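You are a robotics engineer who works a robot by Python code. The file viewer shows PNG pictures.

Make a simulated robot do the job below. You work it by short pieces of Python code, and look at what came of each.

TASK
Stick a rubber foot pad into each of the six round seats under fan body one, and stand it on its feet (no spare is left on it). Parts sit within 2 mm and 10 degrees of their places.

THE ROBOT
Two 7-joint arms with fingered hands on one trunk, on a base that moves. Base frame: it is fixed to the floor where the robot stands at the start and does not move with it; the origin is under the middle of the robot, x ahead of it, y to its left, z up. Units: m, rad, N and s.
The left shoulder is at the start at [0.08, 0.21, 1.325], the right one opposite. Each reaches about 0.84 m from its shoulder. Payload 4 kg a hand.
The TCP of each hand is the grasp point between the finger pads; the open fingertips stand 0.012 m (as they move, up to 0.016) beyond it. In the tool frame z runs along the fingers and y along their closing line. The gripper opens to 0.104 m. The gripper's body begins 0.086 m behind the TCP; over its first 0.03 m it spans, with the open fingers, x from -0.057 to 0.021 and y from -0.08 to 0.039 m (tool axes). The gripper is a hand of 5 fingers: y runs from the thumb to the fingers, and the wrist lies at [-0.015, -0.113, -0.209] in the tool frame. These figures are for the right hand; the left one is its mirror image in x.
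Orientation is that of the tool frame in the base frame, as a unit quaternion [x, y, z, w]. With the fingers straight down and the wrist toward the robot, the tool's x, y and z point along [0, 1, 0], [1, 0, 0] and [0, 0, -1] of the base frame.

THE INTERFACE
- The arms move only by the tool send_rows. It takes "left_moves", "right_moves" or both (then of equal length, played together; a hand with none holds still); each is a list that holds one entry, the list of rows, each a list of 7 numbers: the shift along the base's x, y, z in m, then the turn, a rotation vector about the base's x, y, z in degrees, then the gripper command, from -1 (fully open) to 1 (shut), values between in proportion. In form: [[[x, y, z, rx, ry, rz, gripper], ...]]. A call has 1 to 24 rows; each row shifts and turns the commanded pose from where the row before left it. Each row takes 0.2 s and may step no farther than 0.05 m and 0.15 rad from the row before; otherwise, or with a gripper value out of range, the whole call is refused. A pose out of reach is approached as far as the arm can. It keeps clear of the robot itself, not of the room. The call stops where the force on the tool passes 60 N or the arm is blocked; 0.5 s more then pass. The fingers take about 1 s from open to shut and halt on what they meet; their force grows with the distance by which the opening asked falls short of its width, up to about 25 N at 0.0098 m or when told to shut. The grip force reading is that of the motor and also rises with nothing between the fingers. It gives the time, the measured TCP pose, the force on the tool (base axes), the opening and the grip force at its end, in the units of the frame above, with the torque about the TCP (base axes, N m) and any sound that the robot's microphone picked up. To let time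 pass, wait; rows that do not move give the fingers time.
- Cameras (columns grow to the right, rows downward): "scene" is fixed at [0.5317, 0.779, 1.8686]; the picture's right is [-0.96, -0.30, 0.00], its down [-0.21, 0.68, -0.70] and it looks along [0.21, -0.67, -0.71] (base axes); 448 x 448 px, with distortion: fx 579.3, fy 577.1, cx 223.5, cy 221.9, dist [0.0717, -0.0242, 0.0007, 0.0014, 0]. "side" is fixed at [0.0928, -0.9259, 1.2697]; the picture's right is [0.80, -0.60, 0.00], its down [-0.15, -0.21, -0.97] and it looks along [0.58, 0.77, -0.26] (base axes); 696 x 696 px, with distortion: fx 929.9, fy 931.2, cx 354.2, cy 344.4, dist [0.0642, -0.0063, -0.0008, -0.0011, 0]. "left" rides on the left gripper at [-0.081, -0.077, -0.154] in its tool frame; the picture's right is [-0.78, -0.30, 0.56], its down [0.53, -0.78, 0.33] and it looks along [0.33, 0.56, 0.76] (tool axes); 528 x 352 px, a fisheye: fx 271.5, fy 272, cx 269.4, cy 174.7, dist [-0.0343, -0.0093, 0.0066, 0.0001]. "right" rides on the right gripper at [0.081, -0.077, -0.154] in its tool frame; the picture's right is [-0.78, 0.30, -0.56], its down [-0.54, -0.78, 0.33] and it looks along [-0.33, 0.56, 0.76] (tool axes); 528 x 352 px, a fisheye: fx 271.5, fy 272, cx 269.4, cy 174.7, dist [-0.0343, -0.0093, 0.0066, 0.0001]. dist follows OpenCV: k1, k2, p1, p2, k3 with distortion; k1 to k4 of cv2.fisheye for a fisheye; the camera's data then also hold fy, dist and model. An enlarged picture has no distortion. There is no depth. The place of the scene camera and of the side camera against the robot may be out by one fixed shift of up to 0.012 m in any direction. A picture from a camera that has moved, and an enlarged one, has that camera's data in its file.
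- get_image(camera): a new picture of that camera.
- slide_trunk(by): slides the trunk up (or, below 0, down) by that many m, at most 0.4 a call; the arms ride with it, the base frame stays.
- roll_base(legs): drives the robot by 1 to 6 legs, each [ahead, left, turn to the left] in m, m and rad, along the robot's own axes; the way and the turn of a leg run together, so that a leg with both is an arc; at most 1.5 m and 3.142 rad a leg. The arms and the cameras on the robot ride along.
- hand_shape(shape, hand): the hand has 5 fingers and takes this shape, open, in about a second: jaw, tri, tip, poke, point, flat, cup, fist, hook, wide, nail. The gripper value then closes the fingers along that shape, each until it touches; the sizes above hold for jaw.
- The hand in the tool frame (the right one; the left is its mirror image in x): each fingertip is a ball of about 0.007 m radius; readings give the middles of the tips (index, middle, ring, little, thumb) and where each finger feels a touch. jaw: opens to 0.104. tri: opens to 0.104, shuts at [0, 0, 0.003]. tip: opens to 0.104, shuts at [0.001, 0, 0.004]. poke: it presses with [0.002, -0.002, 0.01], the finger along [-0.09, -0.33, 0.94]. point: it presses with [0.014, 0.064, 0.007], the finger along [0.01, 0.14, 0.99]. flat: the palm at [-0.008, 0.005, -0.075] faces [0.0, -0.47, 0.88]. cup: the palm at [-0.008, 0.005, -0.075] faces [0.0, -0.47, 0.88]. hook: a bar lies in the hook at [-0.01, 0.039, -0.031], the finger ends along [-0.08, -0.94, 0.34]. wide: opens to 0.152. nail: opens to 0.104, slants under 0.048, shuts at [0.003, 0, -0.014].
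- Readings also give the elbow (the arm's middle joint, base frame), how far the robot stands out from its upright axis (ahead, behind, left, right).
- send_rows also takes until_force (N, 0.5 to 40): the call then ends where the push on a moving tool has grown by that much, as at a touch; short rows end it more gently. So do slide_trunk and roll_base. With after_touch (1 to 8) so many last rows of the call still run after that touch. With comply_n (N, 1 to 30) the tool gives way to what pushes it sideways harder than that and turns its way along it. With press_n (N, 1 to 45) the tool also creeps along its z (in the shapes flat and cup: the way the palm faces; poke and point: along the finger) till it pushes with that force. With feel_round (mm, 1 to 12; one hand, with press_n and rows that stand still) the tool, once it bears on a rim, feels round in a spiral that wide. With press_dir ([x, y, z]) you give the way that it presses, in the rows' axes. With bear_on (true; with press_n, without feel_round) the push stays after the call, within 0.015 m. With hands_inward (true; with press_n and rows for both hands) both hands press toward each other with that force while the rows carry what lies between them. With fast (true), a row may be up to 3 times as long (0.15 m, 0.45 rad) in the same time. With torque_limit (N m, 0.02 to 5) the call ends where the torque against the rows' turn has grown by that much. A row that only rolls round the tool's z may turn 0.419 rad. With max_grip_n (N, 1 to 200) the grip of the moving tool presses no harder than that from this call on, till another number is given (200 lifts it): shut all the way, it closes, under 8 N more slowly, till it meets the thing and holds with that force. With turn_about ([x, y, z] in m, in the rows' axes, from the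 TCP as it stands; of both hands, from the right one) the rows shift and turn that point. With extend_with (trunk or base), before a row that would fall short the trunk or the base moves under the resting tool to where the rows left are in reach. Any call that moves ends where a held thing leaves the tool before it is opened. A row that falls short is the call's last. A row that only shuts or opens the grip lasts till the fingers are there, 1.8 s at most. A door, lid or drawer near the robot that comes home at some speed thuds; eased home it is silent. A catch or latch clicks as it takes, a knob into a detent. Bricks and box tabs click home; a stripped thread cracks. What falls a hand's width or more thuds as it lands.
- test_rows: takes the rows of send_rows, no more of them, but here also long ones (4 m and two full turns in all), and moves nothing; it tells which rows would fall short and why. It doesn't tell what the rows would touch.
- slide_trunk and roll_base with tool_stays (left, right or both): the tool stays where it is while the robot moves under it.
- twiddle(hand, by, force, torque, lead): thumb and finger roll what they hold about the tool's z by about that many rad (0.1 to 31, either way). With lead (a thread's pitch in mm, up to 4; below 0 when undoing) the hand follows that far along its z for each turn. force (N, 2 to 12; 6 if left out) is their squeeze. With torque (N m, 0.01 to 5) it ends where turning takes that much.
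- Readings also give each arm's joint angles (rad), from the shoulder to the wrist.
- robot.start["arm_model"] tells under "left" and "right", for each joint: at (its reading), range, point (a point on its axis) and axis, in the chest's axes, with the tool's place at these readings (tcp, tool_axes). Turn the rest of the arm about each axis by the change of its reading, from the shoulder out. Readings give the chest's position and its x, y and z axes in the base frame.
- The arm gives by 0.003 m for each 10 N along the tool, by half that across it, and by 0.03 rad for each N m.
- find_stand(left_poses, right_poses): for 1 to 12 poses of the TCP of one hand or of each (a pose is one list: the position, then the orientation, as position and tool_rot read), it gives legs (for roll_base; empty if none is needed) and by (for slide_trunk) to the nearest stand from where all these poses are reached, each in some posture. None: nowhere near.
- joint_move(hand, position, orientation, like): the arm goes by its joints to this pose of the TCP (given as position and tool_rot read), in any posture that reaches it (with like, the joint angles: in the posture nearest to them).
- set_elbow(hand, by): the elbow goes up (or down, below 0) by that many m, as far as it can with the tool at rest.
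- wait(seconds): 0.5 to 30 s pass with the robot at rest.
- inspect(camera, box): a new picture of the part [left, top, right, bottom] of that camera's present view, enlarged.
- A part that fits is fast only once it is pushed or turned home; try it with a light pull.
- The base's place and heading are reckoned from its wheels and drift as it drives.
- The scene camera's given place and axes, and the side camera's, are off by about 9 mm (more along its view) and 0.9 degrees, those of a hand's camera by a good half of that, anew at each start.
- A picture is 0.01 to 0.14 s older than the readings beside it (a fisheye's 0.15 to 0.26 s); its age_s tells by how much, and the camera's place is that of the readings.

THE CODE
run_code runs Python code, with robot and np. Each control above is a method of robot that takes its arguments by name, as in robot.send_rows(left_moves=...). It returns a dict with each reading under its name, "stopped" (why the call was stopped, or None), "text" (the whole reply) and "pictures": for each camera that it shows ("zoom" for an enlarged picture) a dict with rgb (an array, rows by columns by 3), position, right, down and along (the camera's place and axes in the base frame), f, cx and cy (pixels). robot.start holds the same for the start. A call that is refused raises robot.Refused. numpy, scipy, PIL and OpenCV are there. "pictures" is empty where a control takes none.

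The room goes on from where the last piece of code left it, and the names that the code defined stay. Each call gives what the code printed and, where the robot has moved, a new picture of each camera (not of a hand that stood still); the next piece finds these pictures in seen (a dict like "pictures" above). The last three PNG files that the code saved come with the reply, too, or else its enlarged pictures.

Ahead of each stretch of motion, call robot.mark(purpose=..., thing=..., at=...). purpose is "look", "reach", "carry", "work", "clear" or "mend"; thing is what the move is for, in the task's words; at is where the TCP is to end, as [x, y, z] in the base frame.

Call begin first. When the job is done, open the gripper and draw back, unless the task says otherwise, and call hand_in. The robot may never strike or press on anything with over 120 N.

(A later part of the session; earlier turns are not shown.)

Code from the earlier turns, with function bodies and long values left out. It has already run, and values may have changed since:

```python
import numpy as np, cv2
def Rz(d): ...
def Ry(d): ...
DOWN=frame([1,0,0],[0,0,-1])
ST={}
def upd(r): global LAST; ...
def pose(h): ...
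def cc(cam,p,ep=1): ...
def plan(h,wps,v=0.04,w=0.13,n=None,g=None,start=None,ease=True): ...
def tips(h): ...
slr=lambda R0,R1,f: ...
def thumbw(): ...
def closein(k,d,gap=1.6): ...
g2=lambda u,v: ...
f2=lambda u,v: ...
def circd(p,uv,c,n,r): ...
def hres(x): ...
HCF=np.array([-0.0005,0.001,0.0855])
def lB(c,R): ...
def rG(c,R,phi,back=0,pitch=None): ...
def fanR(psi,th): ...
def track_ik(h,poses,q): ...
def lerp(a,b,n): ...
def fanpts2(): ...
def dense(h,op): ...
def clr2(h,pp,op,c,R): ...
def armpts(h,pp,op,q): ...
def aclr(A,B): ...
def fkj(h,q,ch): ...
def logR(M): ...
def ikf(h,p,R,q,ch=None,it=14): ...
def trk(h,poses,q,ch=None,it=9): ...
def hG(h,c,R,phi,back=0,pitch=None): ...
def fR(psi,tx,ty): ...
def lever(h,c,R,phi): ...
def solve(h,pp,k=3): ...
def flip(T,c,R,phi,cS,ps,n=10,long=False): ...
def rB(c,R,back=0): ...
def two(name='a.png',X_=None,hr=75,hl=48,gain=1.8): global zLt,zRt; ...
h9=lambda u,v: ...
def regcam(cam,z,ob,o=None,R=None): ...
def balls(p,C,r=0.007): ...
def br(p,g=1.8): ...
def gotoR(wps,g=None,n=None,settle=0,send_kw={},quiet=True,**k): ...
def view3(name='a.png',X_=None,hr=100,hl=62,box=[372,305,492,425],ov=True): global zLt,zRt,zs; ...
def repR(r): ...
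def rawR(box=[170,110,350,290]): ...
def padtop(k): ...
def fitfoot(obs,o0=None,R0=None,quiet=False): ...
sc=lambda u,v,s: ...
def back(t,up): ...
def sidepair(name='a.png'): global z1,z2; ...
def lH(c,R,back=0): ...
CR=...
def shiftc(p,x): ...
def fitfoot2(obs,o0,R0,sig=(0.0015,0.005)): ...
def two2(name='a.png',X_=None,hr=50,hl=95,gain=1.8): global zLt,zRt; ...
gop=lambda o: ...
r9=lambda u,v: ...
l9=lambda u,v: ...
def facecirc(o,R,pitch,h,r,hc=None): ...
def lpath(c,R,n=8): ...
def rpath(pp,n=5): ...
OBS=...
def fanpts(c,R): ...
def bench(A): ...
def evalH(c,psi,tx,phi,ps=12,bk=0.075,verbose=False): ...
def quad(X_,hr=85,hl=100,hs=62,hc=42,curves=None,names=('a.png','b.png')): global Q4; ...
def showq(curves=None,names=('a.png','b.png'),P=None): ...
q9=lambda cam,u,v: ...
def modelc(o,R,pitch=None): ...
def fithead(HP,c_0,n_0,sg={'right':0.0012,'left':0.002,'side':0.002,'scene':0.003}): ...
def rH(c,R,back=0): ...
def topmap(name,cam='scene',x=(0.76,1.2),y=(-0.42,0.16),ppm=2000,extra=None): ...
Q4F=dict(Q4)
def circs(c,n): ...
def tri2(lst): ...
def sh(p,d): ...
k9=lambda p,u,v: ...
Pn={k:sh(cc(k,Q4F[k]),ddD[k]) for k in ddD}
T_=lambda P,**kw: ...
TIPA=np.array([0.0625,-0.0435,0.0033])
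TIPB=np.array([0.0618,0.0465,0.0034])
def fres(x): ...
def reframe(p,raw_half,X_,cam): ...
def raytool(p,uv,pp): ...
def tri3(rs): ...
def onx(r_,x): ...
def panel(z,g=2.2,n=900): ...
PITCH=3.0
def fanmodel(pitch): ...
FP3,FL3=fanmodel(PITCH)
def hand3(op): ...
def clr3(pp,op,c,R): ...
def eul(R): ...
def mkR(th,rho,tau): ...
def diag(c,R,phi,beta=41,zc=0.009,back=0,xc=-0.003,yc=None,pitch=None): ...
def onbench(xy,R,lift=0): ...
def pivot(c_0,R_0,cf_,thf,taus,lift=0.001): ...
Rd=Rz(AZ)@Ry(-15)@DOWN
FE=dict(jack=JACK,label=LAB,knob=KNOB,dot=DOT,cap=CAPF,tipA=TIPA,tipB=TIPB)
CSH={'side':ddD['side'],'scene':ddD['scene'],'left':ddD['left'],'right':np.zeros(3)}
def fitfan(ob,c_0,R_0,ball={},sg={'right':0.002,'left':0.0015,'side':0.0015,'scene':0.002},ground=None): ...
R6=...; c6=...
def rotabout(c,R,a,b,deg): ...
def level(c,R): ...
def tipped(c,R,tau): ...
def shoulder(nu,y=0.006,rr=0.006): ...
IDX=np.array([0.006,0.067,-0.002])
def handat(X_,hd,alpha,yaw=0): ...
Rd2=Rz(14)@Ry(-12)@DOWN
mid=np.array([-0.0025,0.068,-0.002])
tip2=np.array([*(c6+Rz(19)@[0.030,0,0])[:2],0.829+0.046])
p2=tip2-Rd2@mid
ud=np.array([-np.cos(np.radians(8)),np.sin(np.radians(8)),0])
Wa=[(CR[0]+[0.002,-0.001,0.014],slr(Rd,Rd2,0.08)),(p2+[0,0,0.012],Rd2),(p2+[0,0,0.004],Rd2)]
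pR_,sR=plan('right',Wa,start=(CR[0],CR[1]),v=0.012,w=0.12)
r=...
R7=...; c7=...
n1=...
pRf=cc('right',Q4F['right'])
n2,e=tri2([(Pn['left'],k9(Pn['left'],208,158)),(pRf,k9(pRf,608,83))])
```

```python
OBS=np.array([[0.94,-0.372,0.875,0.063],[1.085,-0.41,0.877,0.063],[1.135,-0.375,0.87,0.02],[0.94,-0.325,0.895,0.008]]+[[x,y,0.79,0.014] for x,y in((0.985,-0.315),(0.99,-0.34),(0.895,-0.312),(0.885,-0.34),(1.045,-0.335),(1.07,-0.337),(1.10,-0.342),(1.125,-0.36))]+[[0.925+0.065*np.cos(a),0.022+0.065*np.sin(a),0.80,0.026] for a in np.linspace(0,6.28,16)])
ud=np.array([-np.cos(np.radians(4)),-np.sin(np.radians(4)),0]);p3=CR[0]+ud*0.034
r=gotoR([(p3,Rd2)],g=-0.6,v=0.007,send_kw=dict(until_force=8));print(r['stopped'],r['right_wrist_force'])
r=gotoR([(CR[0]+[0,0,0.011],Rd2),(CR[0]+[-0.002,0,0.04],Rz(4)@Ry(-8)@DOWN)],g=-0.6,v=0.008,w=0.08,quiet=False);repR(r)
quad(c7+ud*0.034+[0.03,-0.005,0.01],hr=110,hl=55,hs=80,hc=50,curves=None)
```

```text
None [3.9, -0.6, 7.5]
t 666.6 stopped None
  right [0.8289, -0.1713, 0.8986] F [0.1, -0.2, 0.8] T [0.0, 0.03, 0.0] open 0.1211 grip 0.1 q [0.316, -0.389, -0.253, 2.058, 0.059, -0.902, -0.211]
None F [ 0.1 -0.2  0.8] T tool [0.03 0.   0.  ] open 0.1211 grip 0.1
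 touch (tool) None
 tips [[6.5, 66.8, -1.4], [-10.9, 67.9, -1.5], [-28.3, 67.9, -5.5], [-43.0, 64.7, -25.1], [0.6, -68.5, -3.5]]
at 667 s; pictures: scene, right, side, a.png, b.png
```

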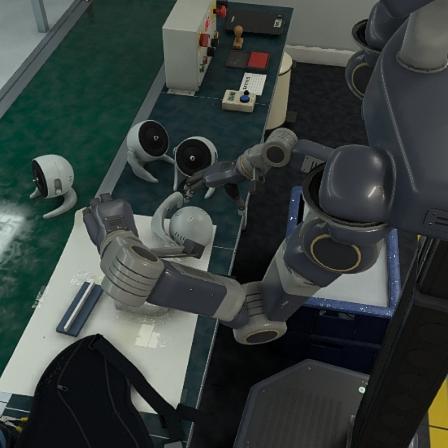

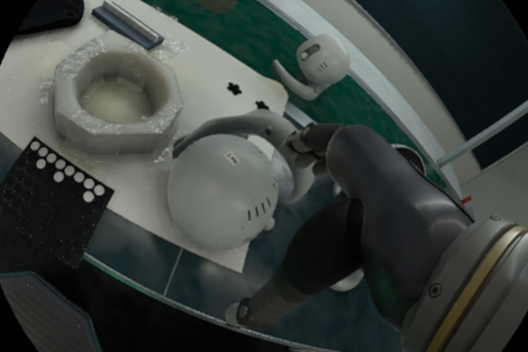

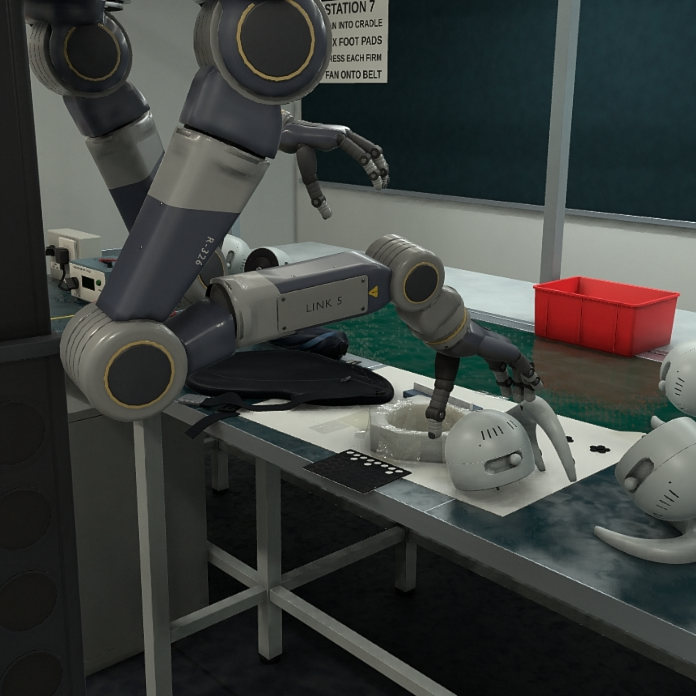

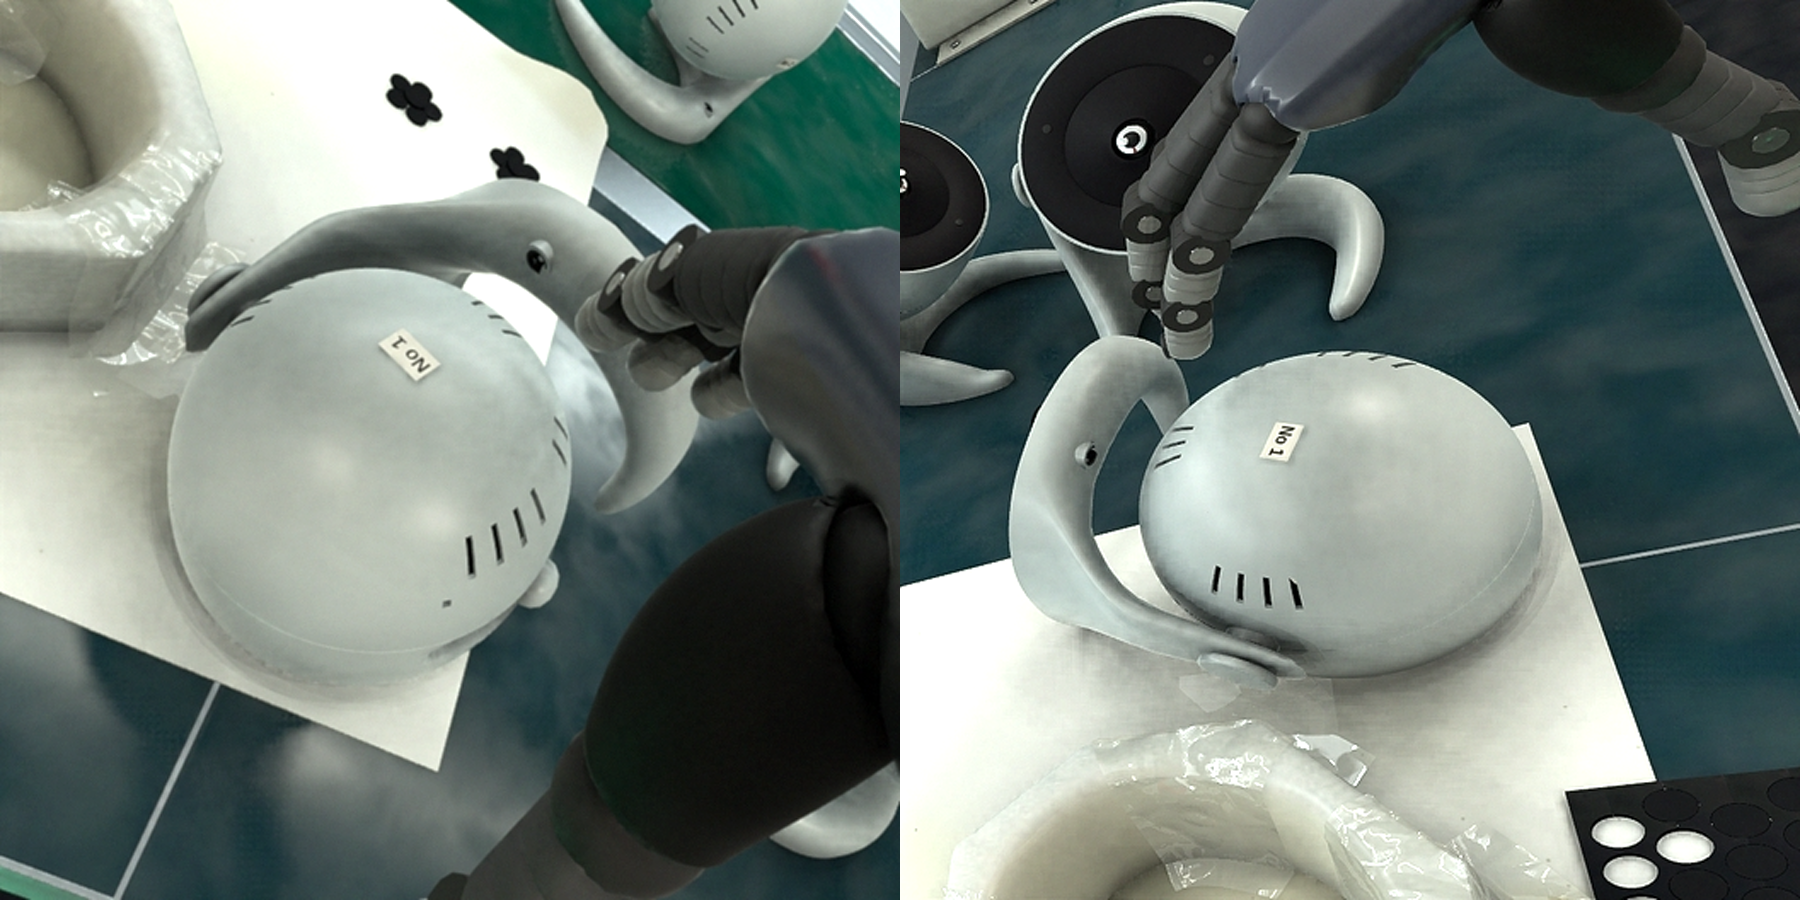

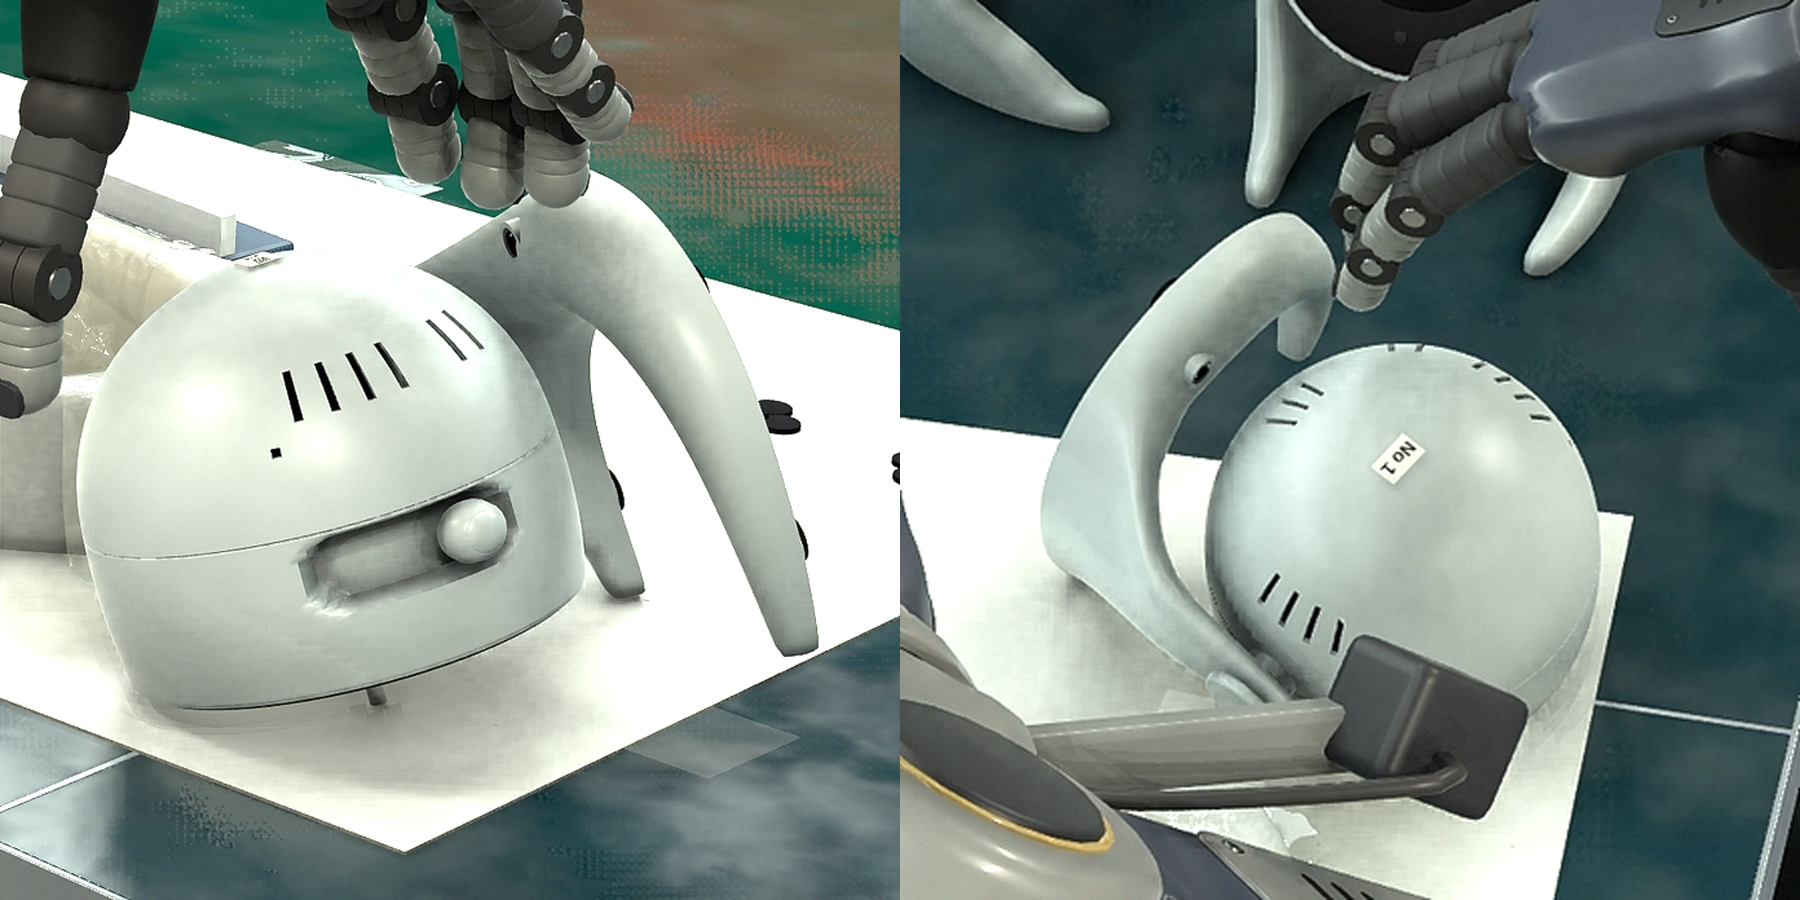

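```python
c8,R8,d8=fitfan({'right':dict(jack=(536,261),label=(409,354),dot=(446,603),tipB=(605,507),knob=(537,583)),'left':dict(jack=(189,455),label=(382,442),cap=(336,668)),'side':dict(jack=(510,241),label=(257,260),knob=(472,531),dot=(276,453),tipA=(628,593),tipB=(800,650)),'scene':dict(jack=(301,372),label=(498,459),tipB=(395,355))},c7+ud*0.03,mkR(158,12,106),
 ball={'right':[(168,470),(190,370),(360,268),(568,450)],'left':[(240,505),(280,420),(440,351),(560,385),(635,480)],'side':[(78,470),(120,345),(200,275),(510,340)],'scene':[(305,540),(340,435),(520,346),(640,410),(698,520)]})
cL,RL_,dl=level(c8,R8);hd=eul(RL_)[0];print('level',dl,np.round(cL,4),eul(RL_),'tips',cL+RL_@(TIPA-HCF),cL+RL_@(TIPB-HCF),'final',tipped(cL,RL_,0)[0])
PQ={k:sh(cc(k,Q4[k]),CSH[k]+d8[k]) for k in Q4}
sec=[np.array([c8+R8@(shoulder(nu,y,0)+[0.013*(y/0.03)**2*0.62,0,0]-HCF) for nu in range(0,125,10)]) for y in(0.0,0.012,0.024)]
showq(lambda p:sec+[np.array([c8+R8@(FE[k]-HCF) for k in FE])],P=PQ)
```

```text
rms 0.8 max 2.3 {'left': [0.4, -0.7, 0.1], 'right': [0.2, 1.2, 0.9], 'scene': [-1.8, -0.1, -0.9], 'side': [0.3, 0.2, -0.1]}
c [ 0.8825 -0.144   0.8294] heading/roll/tilt [156.2  13.9 105.5] tips [ 0.984  -0.1518  0.781 ] [ 0.9484 -0.2315  0.8033]
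level 16.216149923106983 [ 0.8835 -0.1579  0.8318] [156.9622  -0.4328  97.8468] tips [ 0.984  -0.1518  0.781 ] [ 0.9486 -0.2346  0.781 ] final [ 1.0238 -0.2179  0.8631]
at 667 s; pictures: a.png, b.png
```

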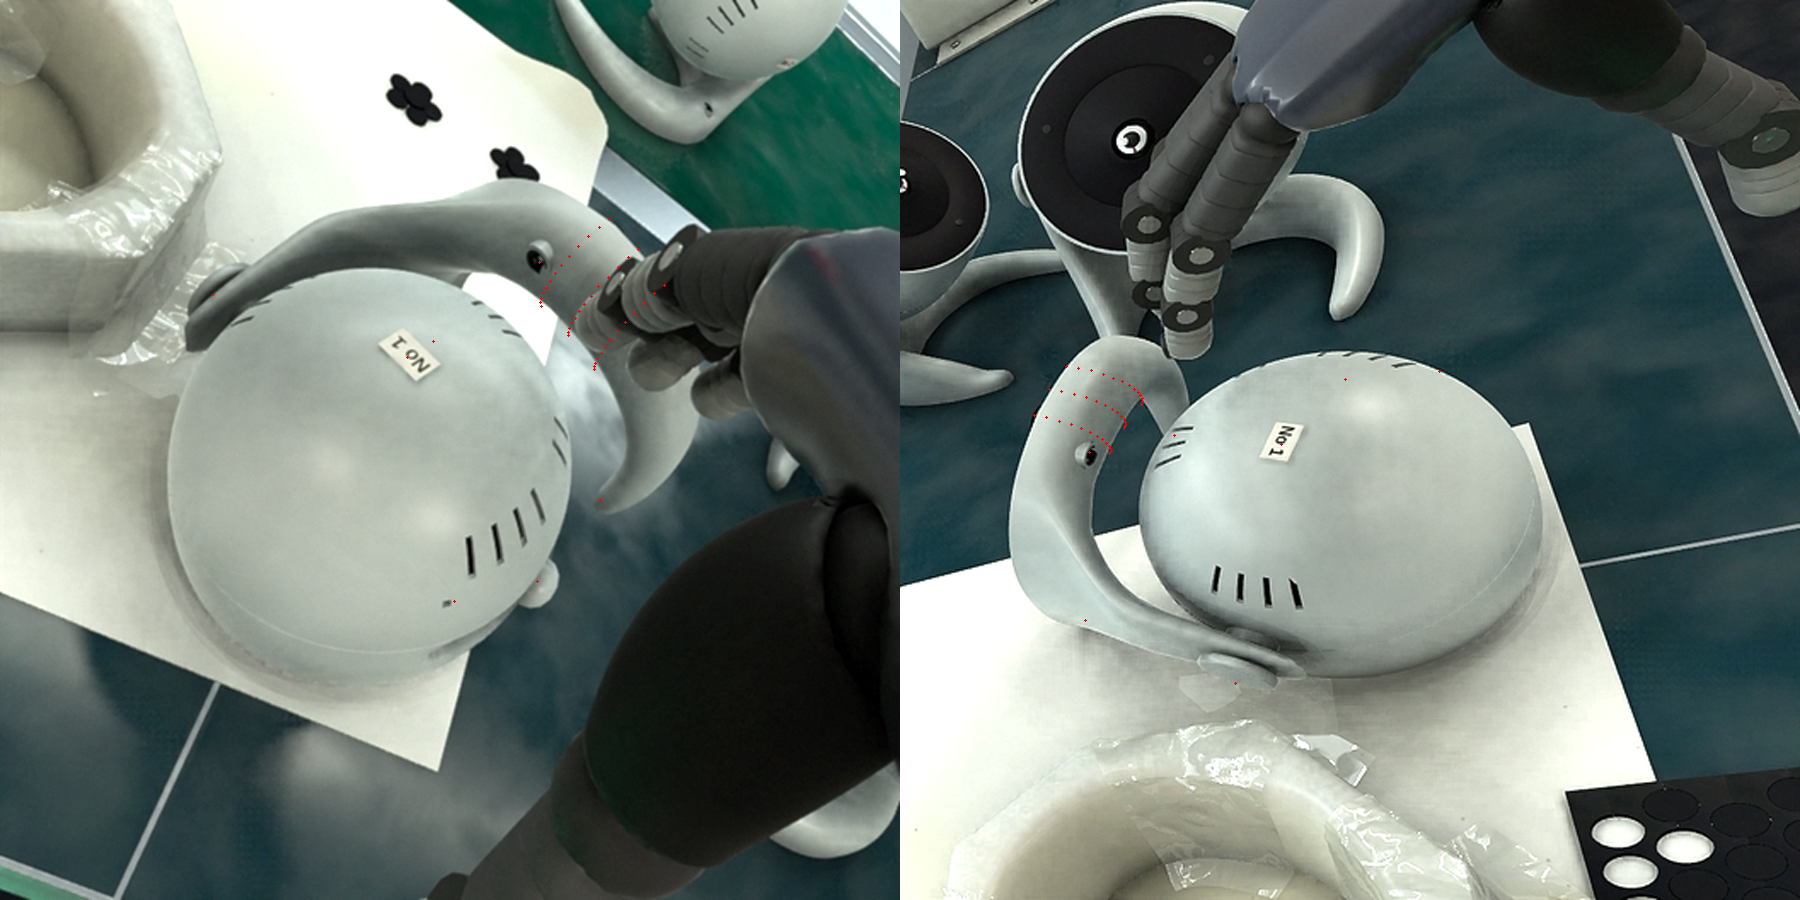

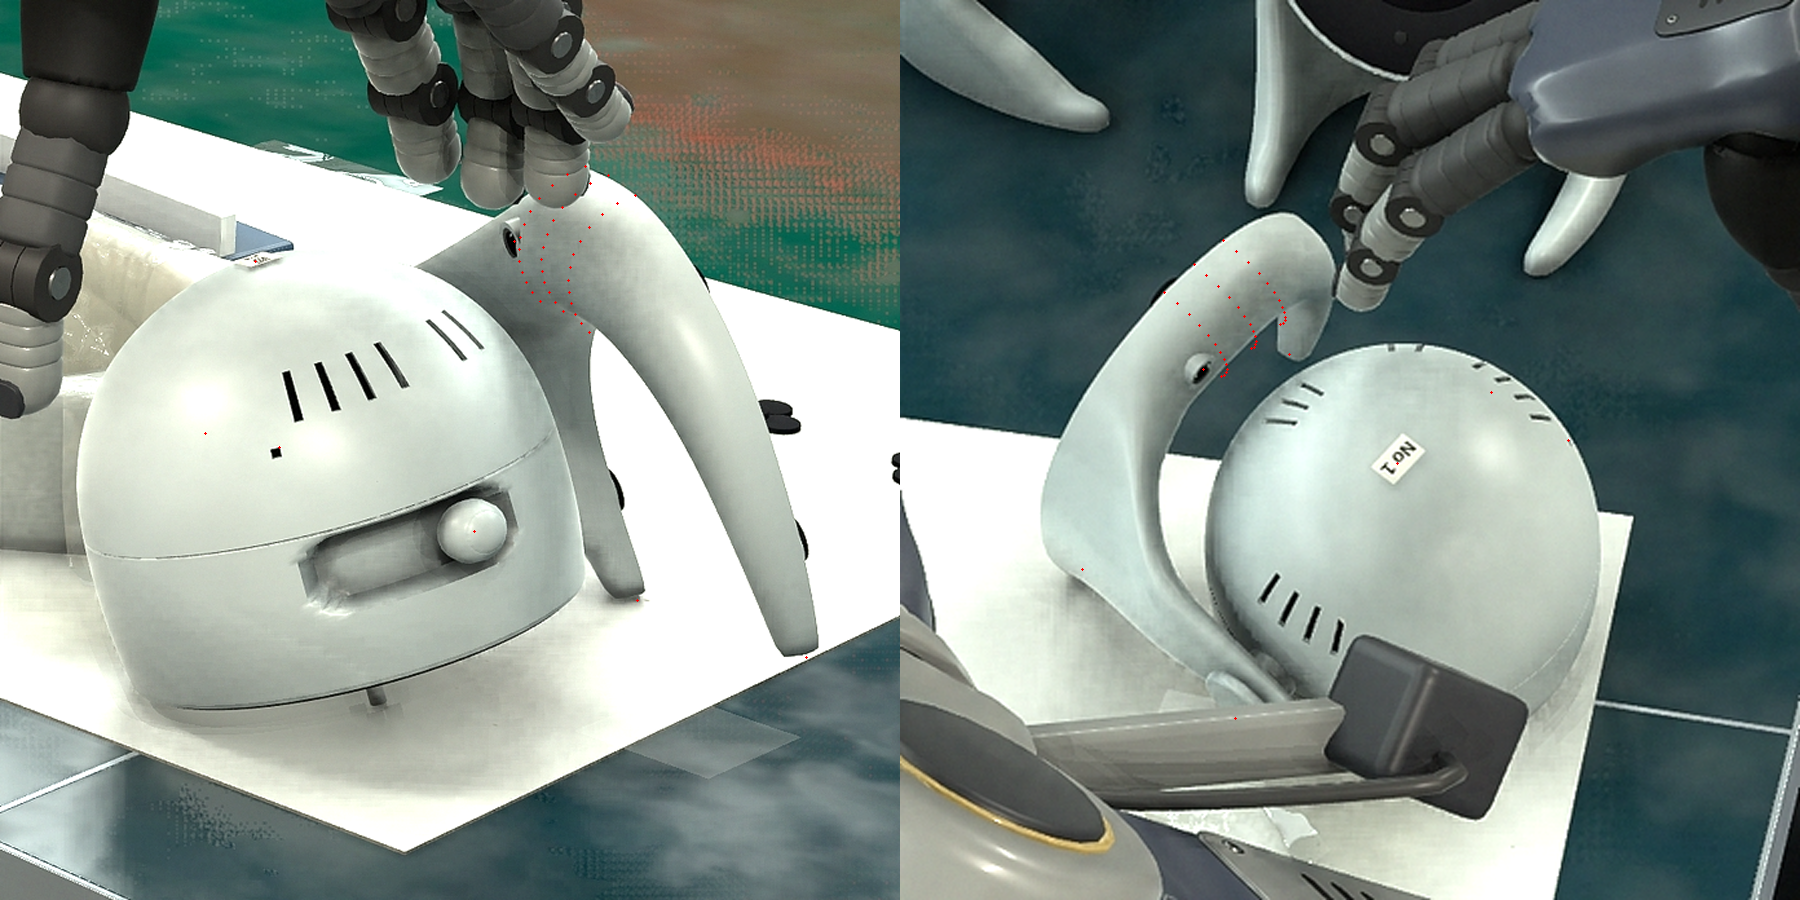

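```python
A_=c8+R8@(TIPA-HCF);S_=c8+R8@Ry(-PITCH)@[0.0505,0,0]
def tipat(c,R,nu,rr,dz=0,y=0.006): return c+R@(shoulder(nu,y,rr)-HCF)+[0,0,dz]
cH_,RH_=rotabout(c8,R8,S_,A_,dl/2)
Wa=[handat(tipat(c8,R8,30,0.022,0.004),hd,84,8),handat(tipat(c8,R8,30,0.009),hd,85)]
Wb=[handat(tipat(c8,R8,30,0.0035),hd,85),handat(tipat(cH_,RH_,31,0.0035,-0.001),hd,86),handat(tipat(cL,RL_,32,0.0035,-0.002),hd,87)]
pR_,sR=plan('right',Wa,start=(CR[0],CR[1]),v=0.012,w=0.12)
print([min(float(v[0]) for k,v in clr3(pp,0.122,c8,R8).items() if isinstance(v,tuple)) for pp in pR_]);print([np.round(w_[0],4) for w_ in Wa+Wb])
robot.mark(purpose='mend',thing='fan body one',at=[float(x) for x in Wb[-1][0]])
r=gotoR(Wa,g=-0.6,v=0.012,w=0.12);print(r['stopped'],r['right_wrist_force'],r.get('right_touch'),np.round((pose('right')[0]-Wa[-1][0])*1e3,1))
if not r['stopped'] and not r.get('right_touch'):
    r=gotoR(Wb,g=-0.6,v=0.005,send_kw=dict(until_force=9),quiet=False);repR(r);print(np.round((pose('right')[0]-Wb[-1][0])*1e3,1))
quad(cL+[0.035,-0.015,0.01],hr=110,hl=55,hs=80,hc=50,curves=None)
```

```text
[20.3, 21.7, 23.0, 19.5, 15.2, 6.1, 1.2]
[array([ 0.8604, -0.1365,  0.9014]), array([ 0.87  , -0.1332,  0.8897]), array([ 0.8732, -0.1356,  0.886 ]), array([ 0.874 , -0.1513,  0.8846]), array([ 0.8748, -0.1666,  0.8811])]
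None [0.5, -0.8, -0.6] None [ 0.9 -1.   1.9]
t 670.7 stopped None
  right [0.876, -0.1646, 0.8844] F [-1.3, 2.9, 3.3] T [-0.07, -0.24, 0.09] open 0.1215 grip 0.1 q [0.431, -0.126, -0.67, 1.852, -0.496, -1.169, 0.667]
  right_touch [[0.0068, 0.0725, 0.0029], [-0.0066, 0.0715, 0.0074], None, None, None]
None F [-1.3  2.9  3.3] T tool [-0.25  0.03 -0.09] open 0.1215 grip 0.1
 touch (tool) [[0.0068, 0.0725, 0.0029], [-0.0066, 0.0715, 0.0074], None, None, None]
 tips [[6.5, 66.8, -1.4], [-10.9, 67.9, -1.5], [-28.3, 67.9, -5.5], [-43.0, 64.7, -25.1], [0.6, -68.5, -3.5]]
[1.2 2.  3.3]
at 671 s; pictures: scene, right, side, a.png, b.png
```

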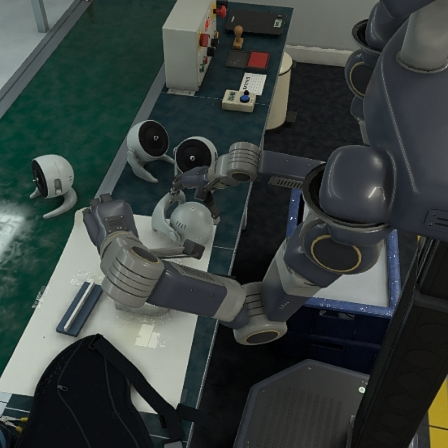

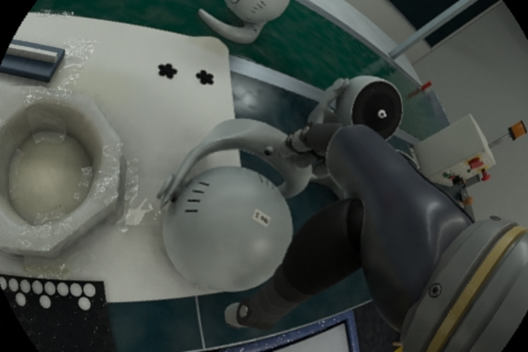

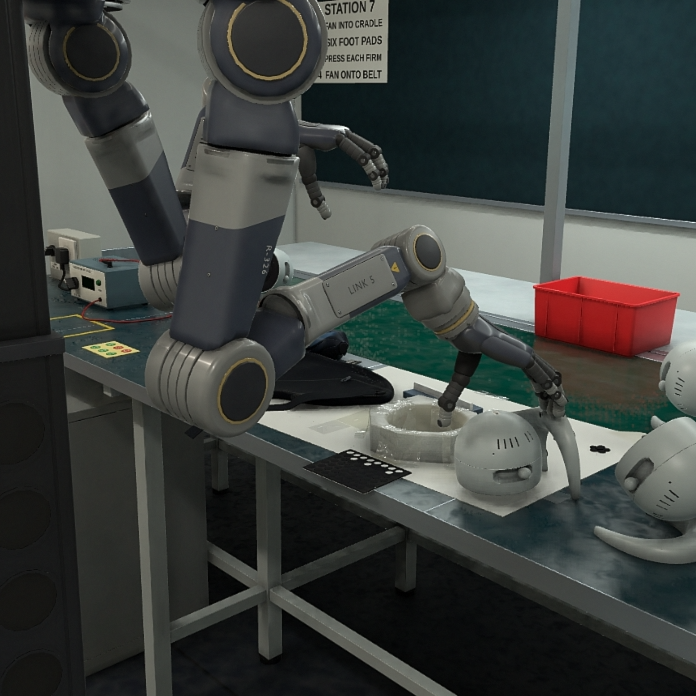

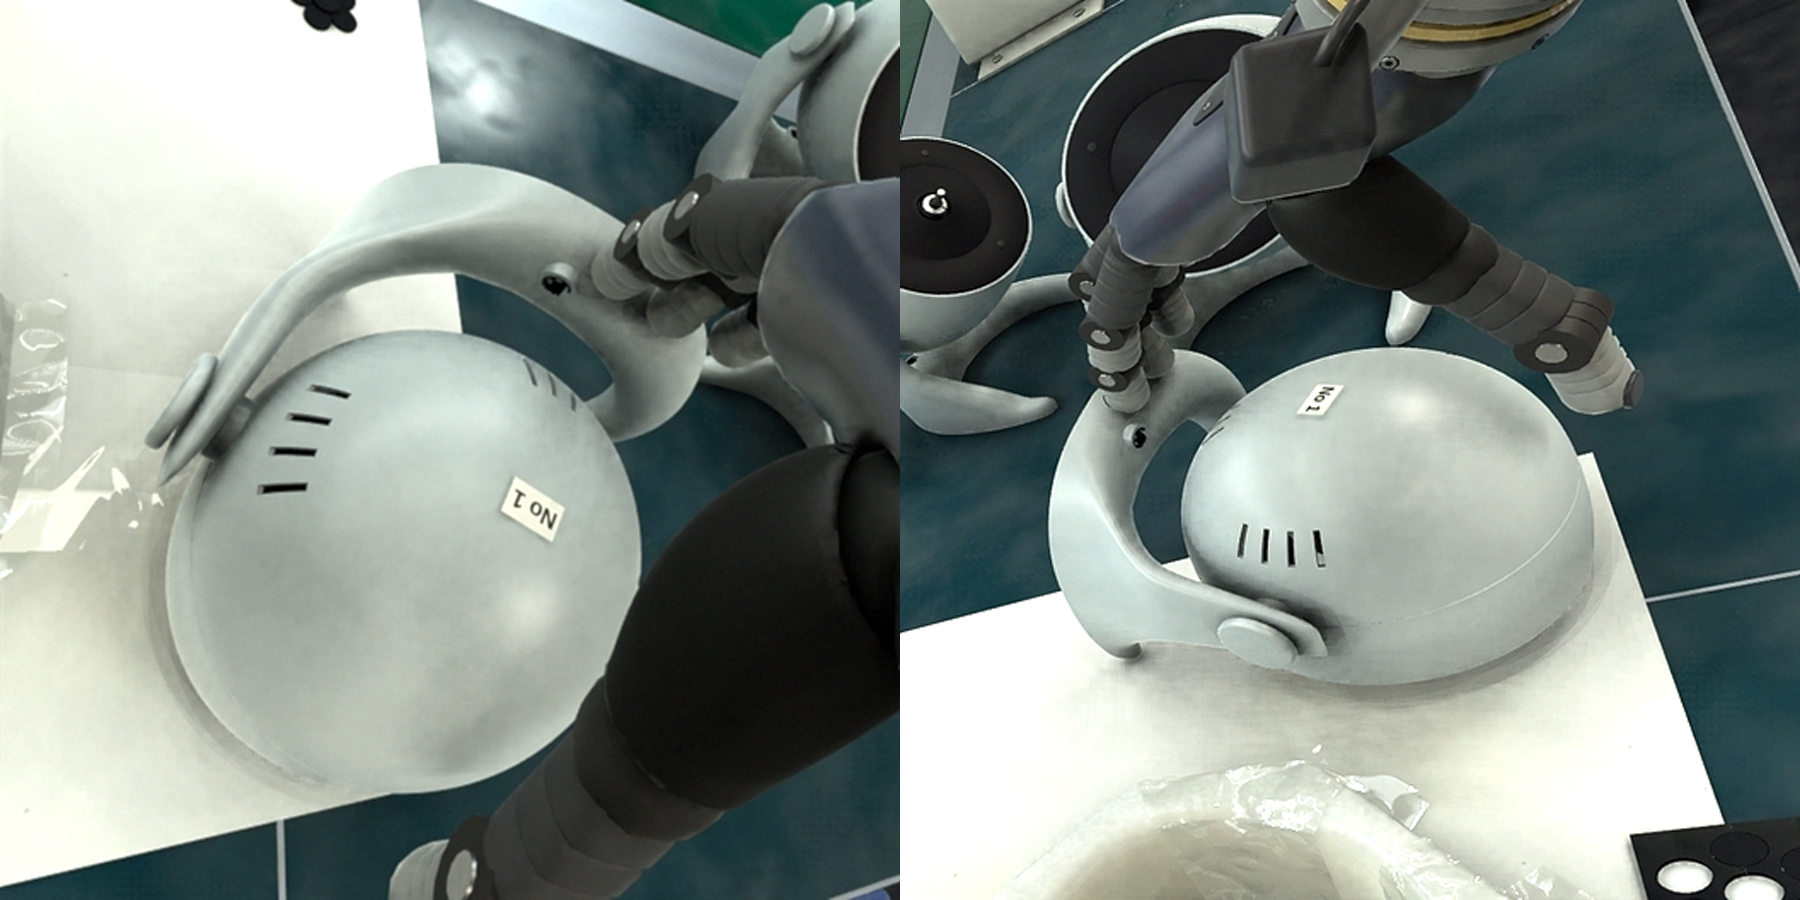

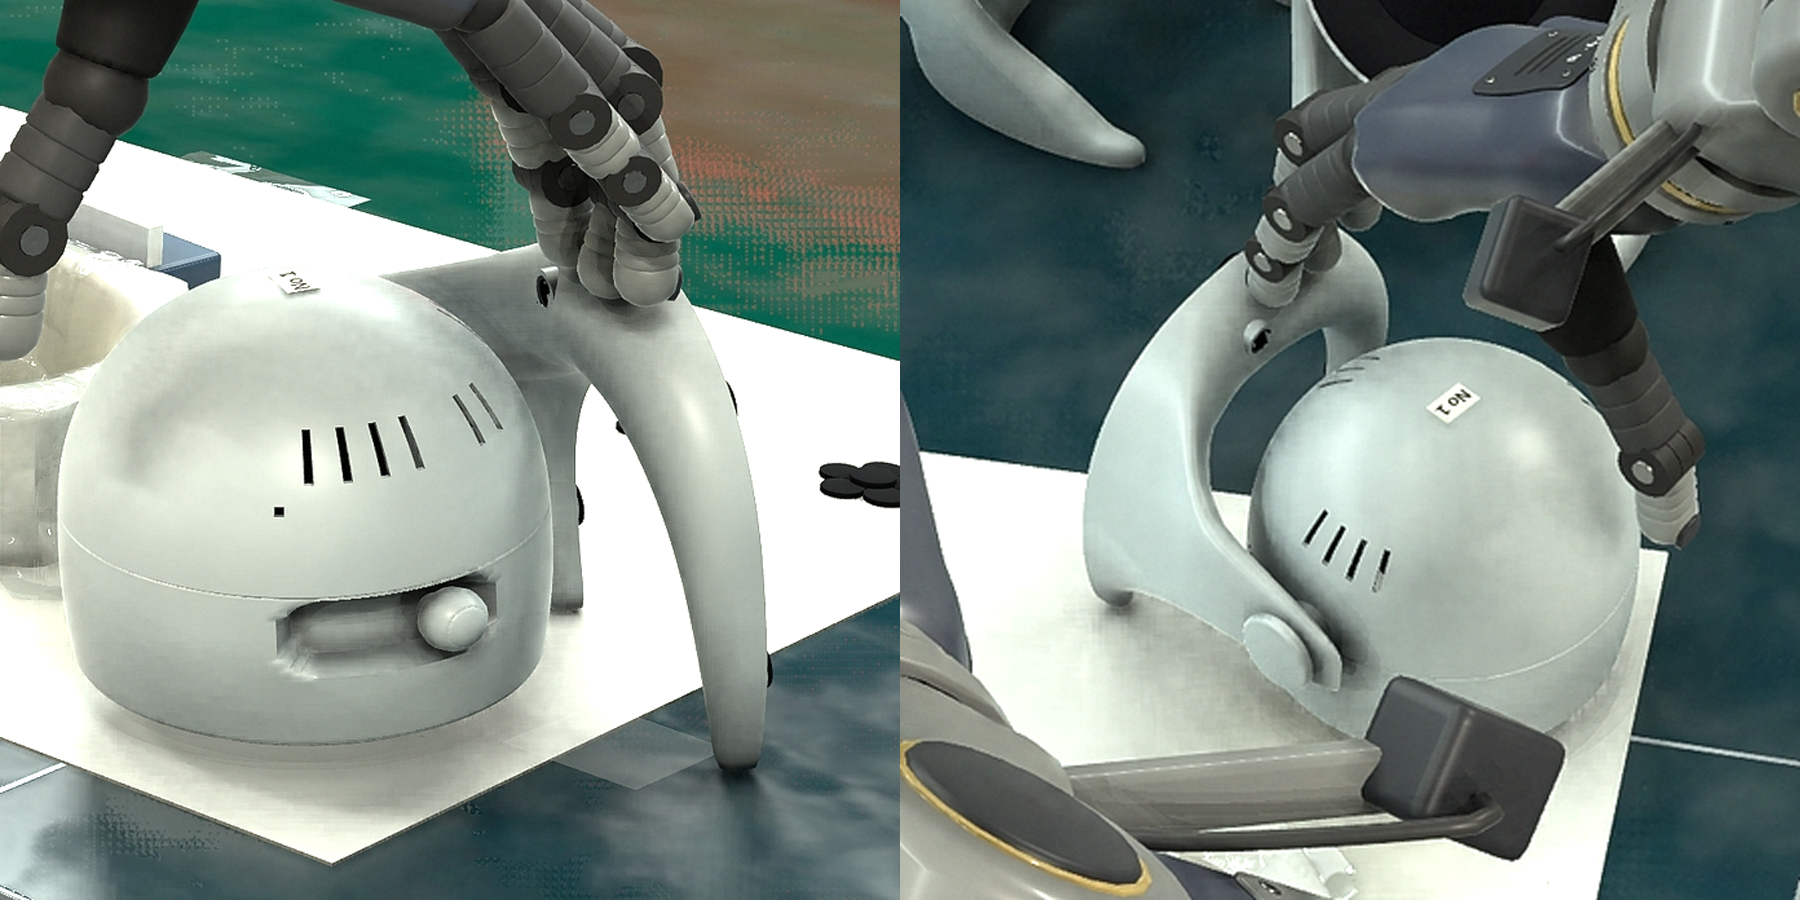

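```python
c9,R9,d9=fitfan({'right':dict(jack=(555,284),label=(532,510),cap=(175,400)),'left':dict(jack=(239,437),label=(420,400),cap=(355,643),tipA=(228,654)),'side':dict(jack=(543,290),label=(294,281),knob=(452,620),dot=(279,512),tipA=(570,608),tipB=(738,768)),'scene':dict(jack=(361,339),label=(553,403),cap=(372,648),tipA=(218,602))},cL,RL_,
 ball={'right':[(270,380),(420,331),(560,378),(640,540)],'left':[(281,505),(320,420),(490,348),(610,385),(680,470)],'side':[(60,480),(110,350),(200,285),(500,360),(550,480)],'scene':[(350,500),(380,420),(560,338),(660,380)]})
def infoot(c,R):
    p_,R_=pose('right');T=np.array([R.T@(t-c)+HCF for t in tips('right')[:3]]);print('tips in foot',np.round(T*1e3,1).tolist())
    for t in (LAST.get('right_touch') or []):
        if t: print(' touch in foot',np.round((R.T@(p_+R_@np.array(t)-c)+HCF)*1e3,1))
infoot(c9,R9);print('nominal',shoulder(32,0.006,0.0035)*1e3,'shaft z',(c9+R9@Ry(-PITCH)@[0.0505,0,0])[2])
```

```text
rms 0.77 max 2.3 {'left': [0.6, 0.4, -1.8], 'right': [0.5, -1.0, 1.0], 'scene': [-1.9, -1.1, -0.0], 'side': [-0.0, 0.7, 0.7]}
c [ 0.8862 -0.1587  0.8307] heading/roll/tilt [156.9  -0.8  97.5] tips [ 0.9865 -0.1522  0.7796] [ 0.9511 -0.2349  0.779 ]
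tips in foot [[-51.8, 3.0, 18.8], [-51.9, 20.4, 17.6], [-56.0, 37.8, 17.3]]
 touch in foot [-47.1   2.7  13.4]
 touch in foot [-42.8  16.1  14.6]
nominal [-48.2733   6.      16.2078] shaft z 0.7803530730130945
at 671 s; pictures: none, as the robot has not moved
```

```python
hd=eul(R9)[0];lat=Rz(hd)[:,1]
Xc=CR[0]+CR[1]@IDX;XF=R9.T@(Xc-c9)+HCF;print('commanded tip in foot',XF*1e3)
def arc(tau,dz,dF=(0,0,0),c=None,R=None):
    c_,R_=tipped(c9 if c is None else c,R9 if R is None else R,tau);return c_+R_@(XF+np.array(dF)-HCF)+[0,0,dz]
W=[handat(arc(97.0,-0.0025,(0,-0.0015,0)),hd,87),handat(arc(90,-0.0025,(0.0005,-0.002,0.0005)),hd,91),handat(arc(82,-0.002,(0.0015,-0.002,0.0015)),hd,96)]
robot.mark(purpose='mend',thing='fan body one',at=[float(x) for x in W[-1][0]])
r=gotoR(W,g=-0.6,v=0.005,w=0.04,send_kw=dict(until_force=10),quiet=False);repR(r);print(np.round((pose('right')[0]-W[-1][0])*1e3,1))
cn,Rn=tipped(c9,R9,82);quad(cn+[0.025,-0.01,0.0],hr=115,hl=58,hs=85,hc=52,curves=lambda p:[np.array([cn+Rn@(FE[k]-HCF) for k in FE])])
```

```text
commanded tip in foot [-48.2427   5.9546  19.3625]
t 672.8 stopped None
  right [0.9008, -0.1757, 0.897] F [-1.2, 0.2, 5.7] T [-0.13, -0.38, -0.06] open 0.1222 grip 0.0 q [0.431, 0.129, -0.663, 1.768, -0.246, -1.414, 0.63]
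  right_touch [[0.0069, 0.0746, 0.0021], [-0.007, 0.0691, 0.0063], None, None, None]
None F [-1.2  0.2  5.7] T tool [-0.4   0.04  0.06] open 0.1222 grip 0.0
 touch (tool) [[0.0069, 0.0746, 0.0021], [-0.007, 0.0691, 0.0063], None, None, None]
 tips [[5.2, 66.6, -2.6], [-10.8, 67.2, -0.9], [-28.3, 67.9, -5.5], [-43.0, 64.7, -25.1], [0.6, -68.5, -3.5]]
[-0.5  0.1  4.5]
at 673 s; pictures: scene, right, side, a.png, b.png
```

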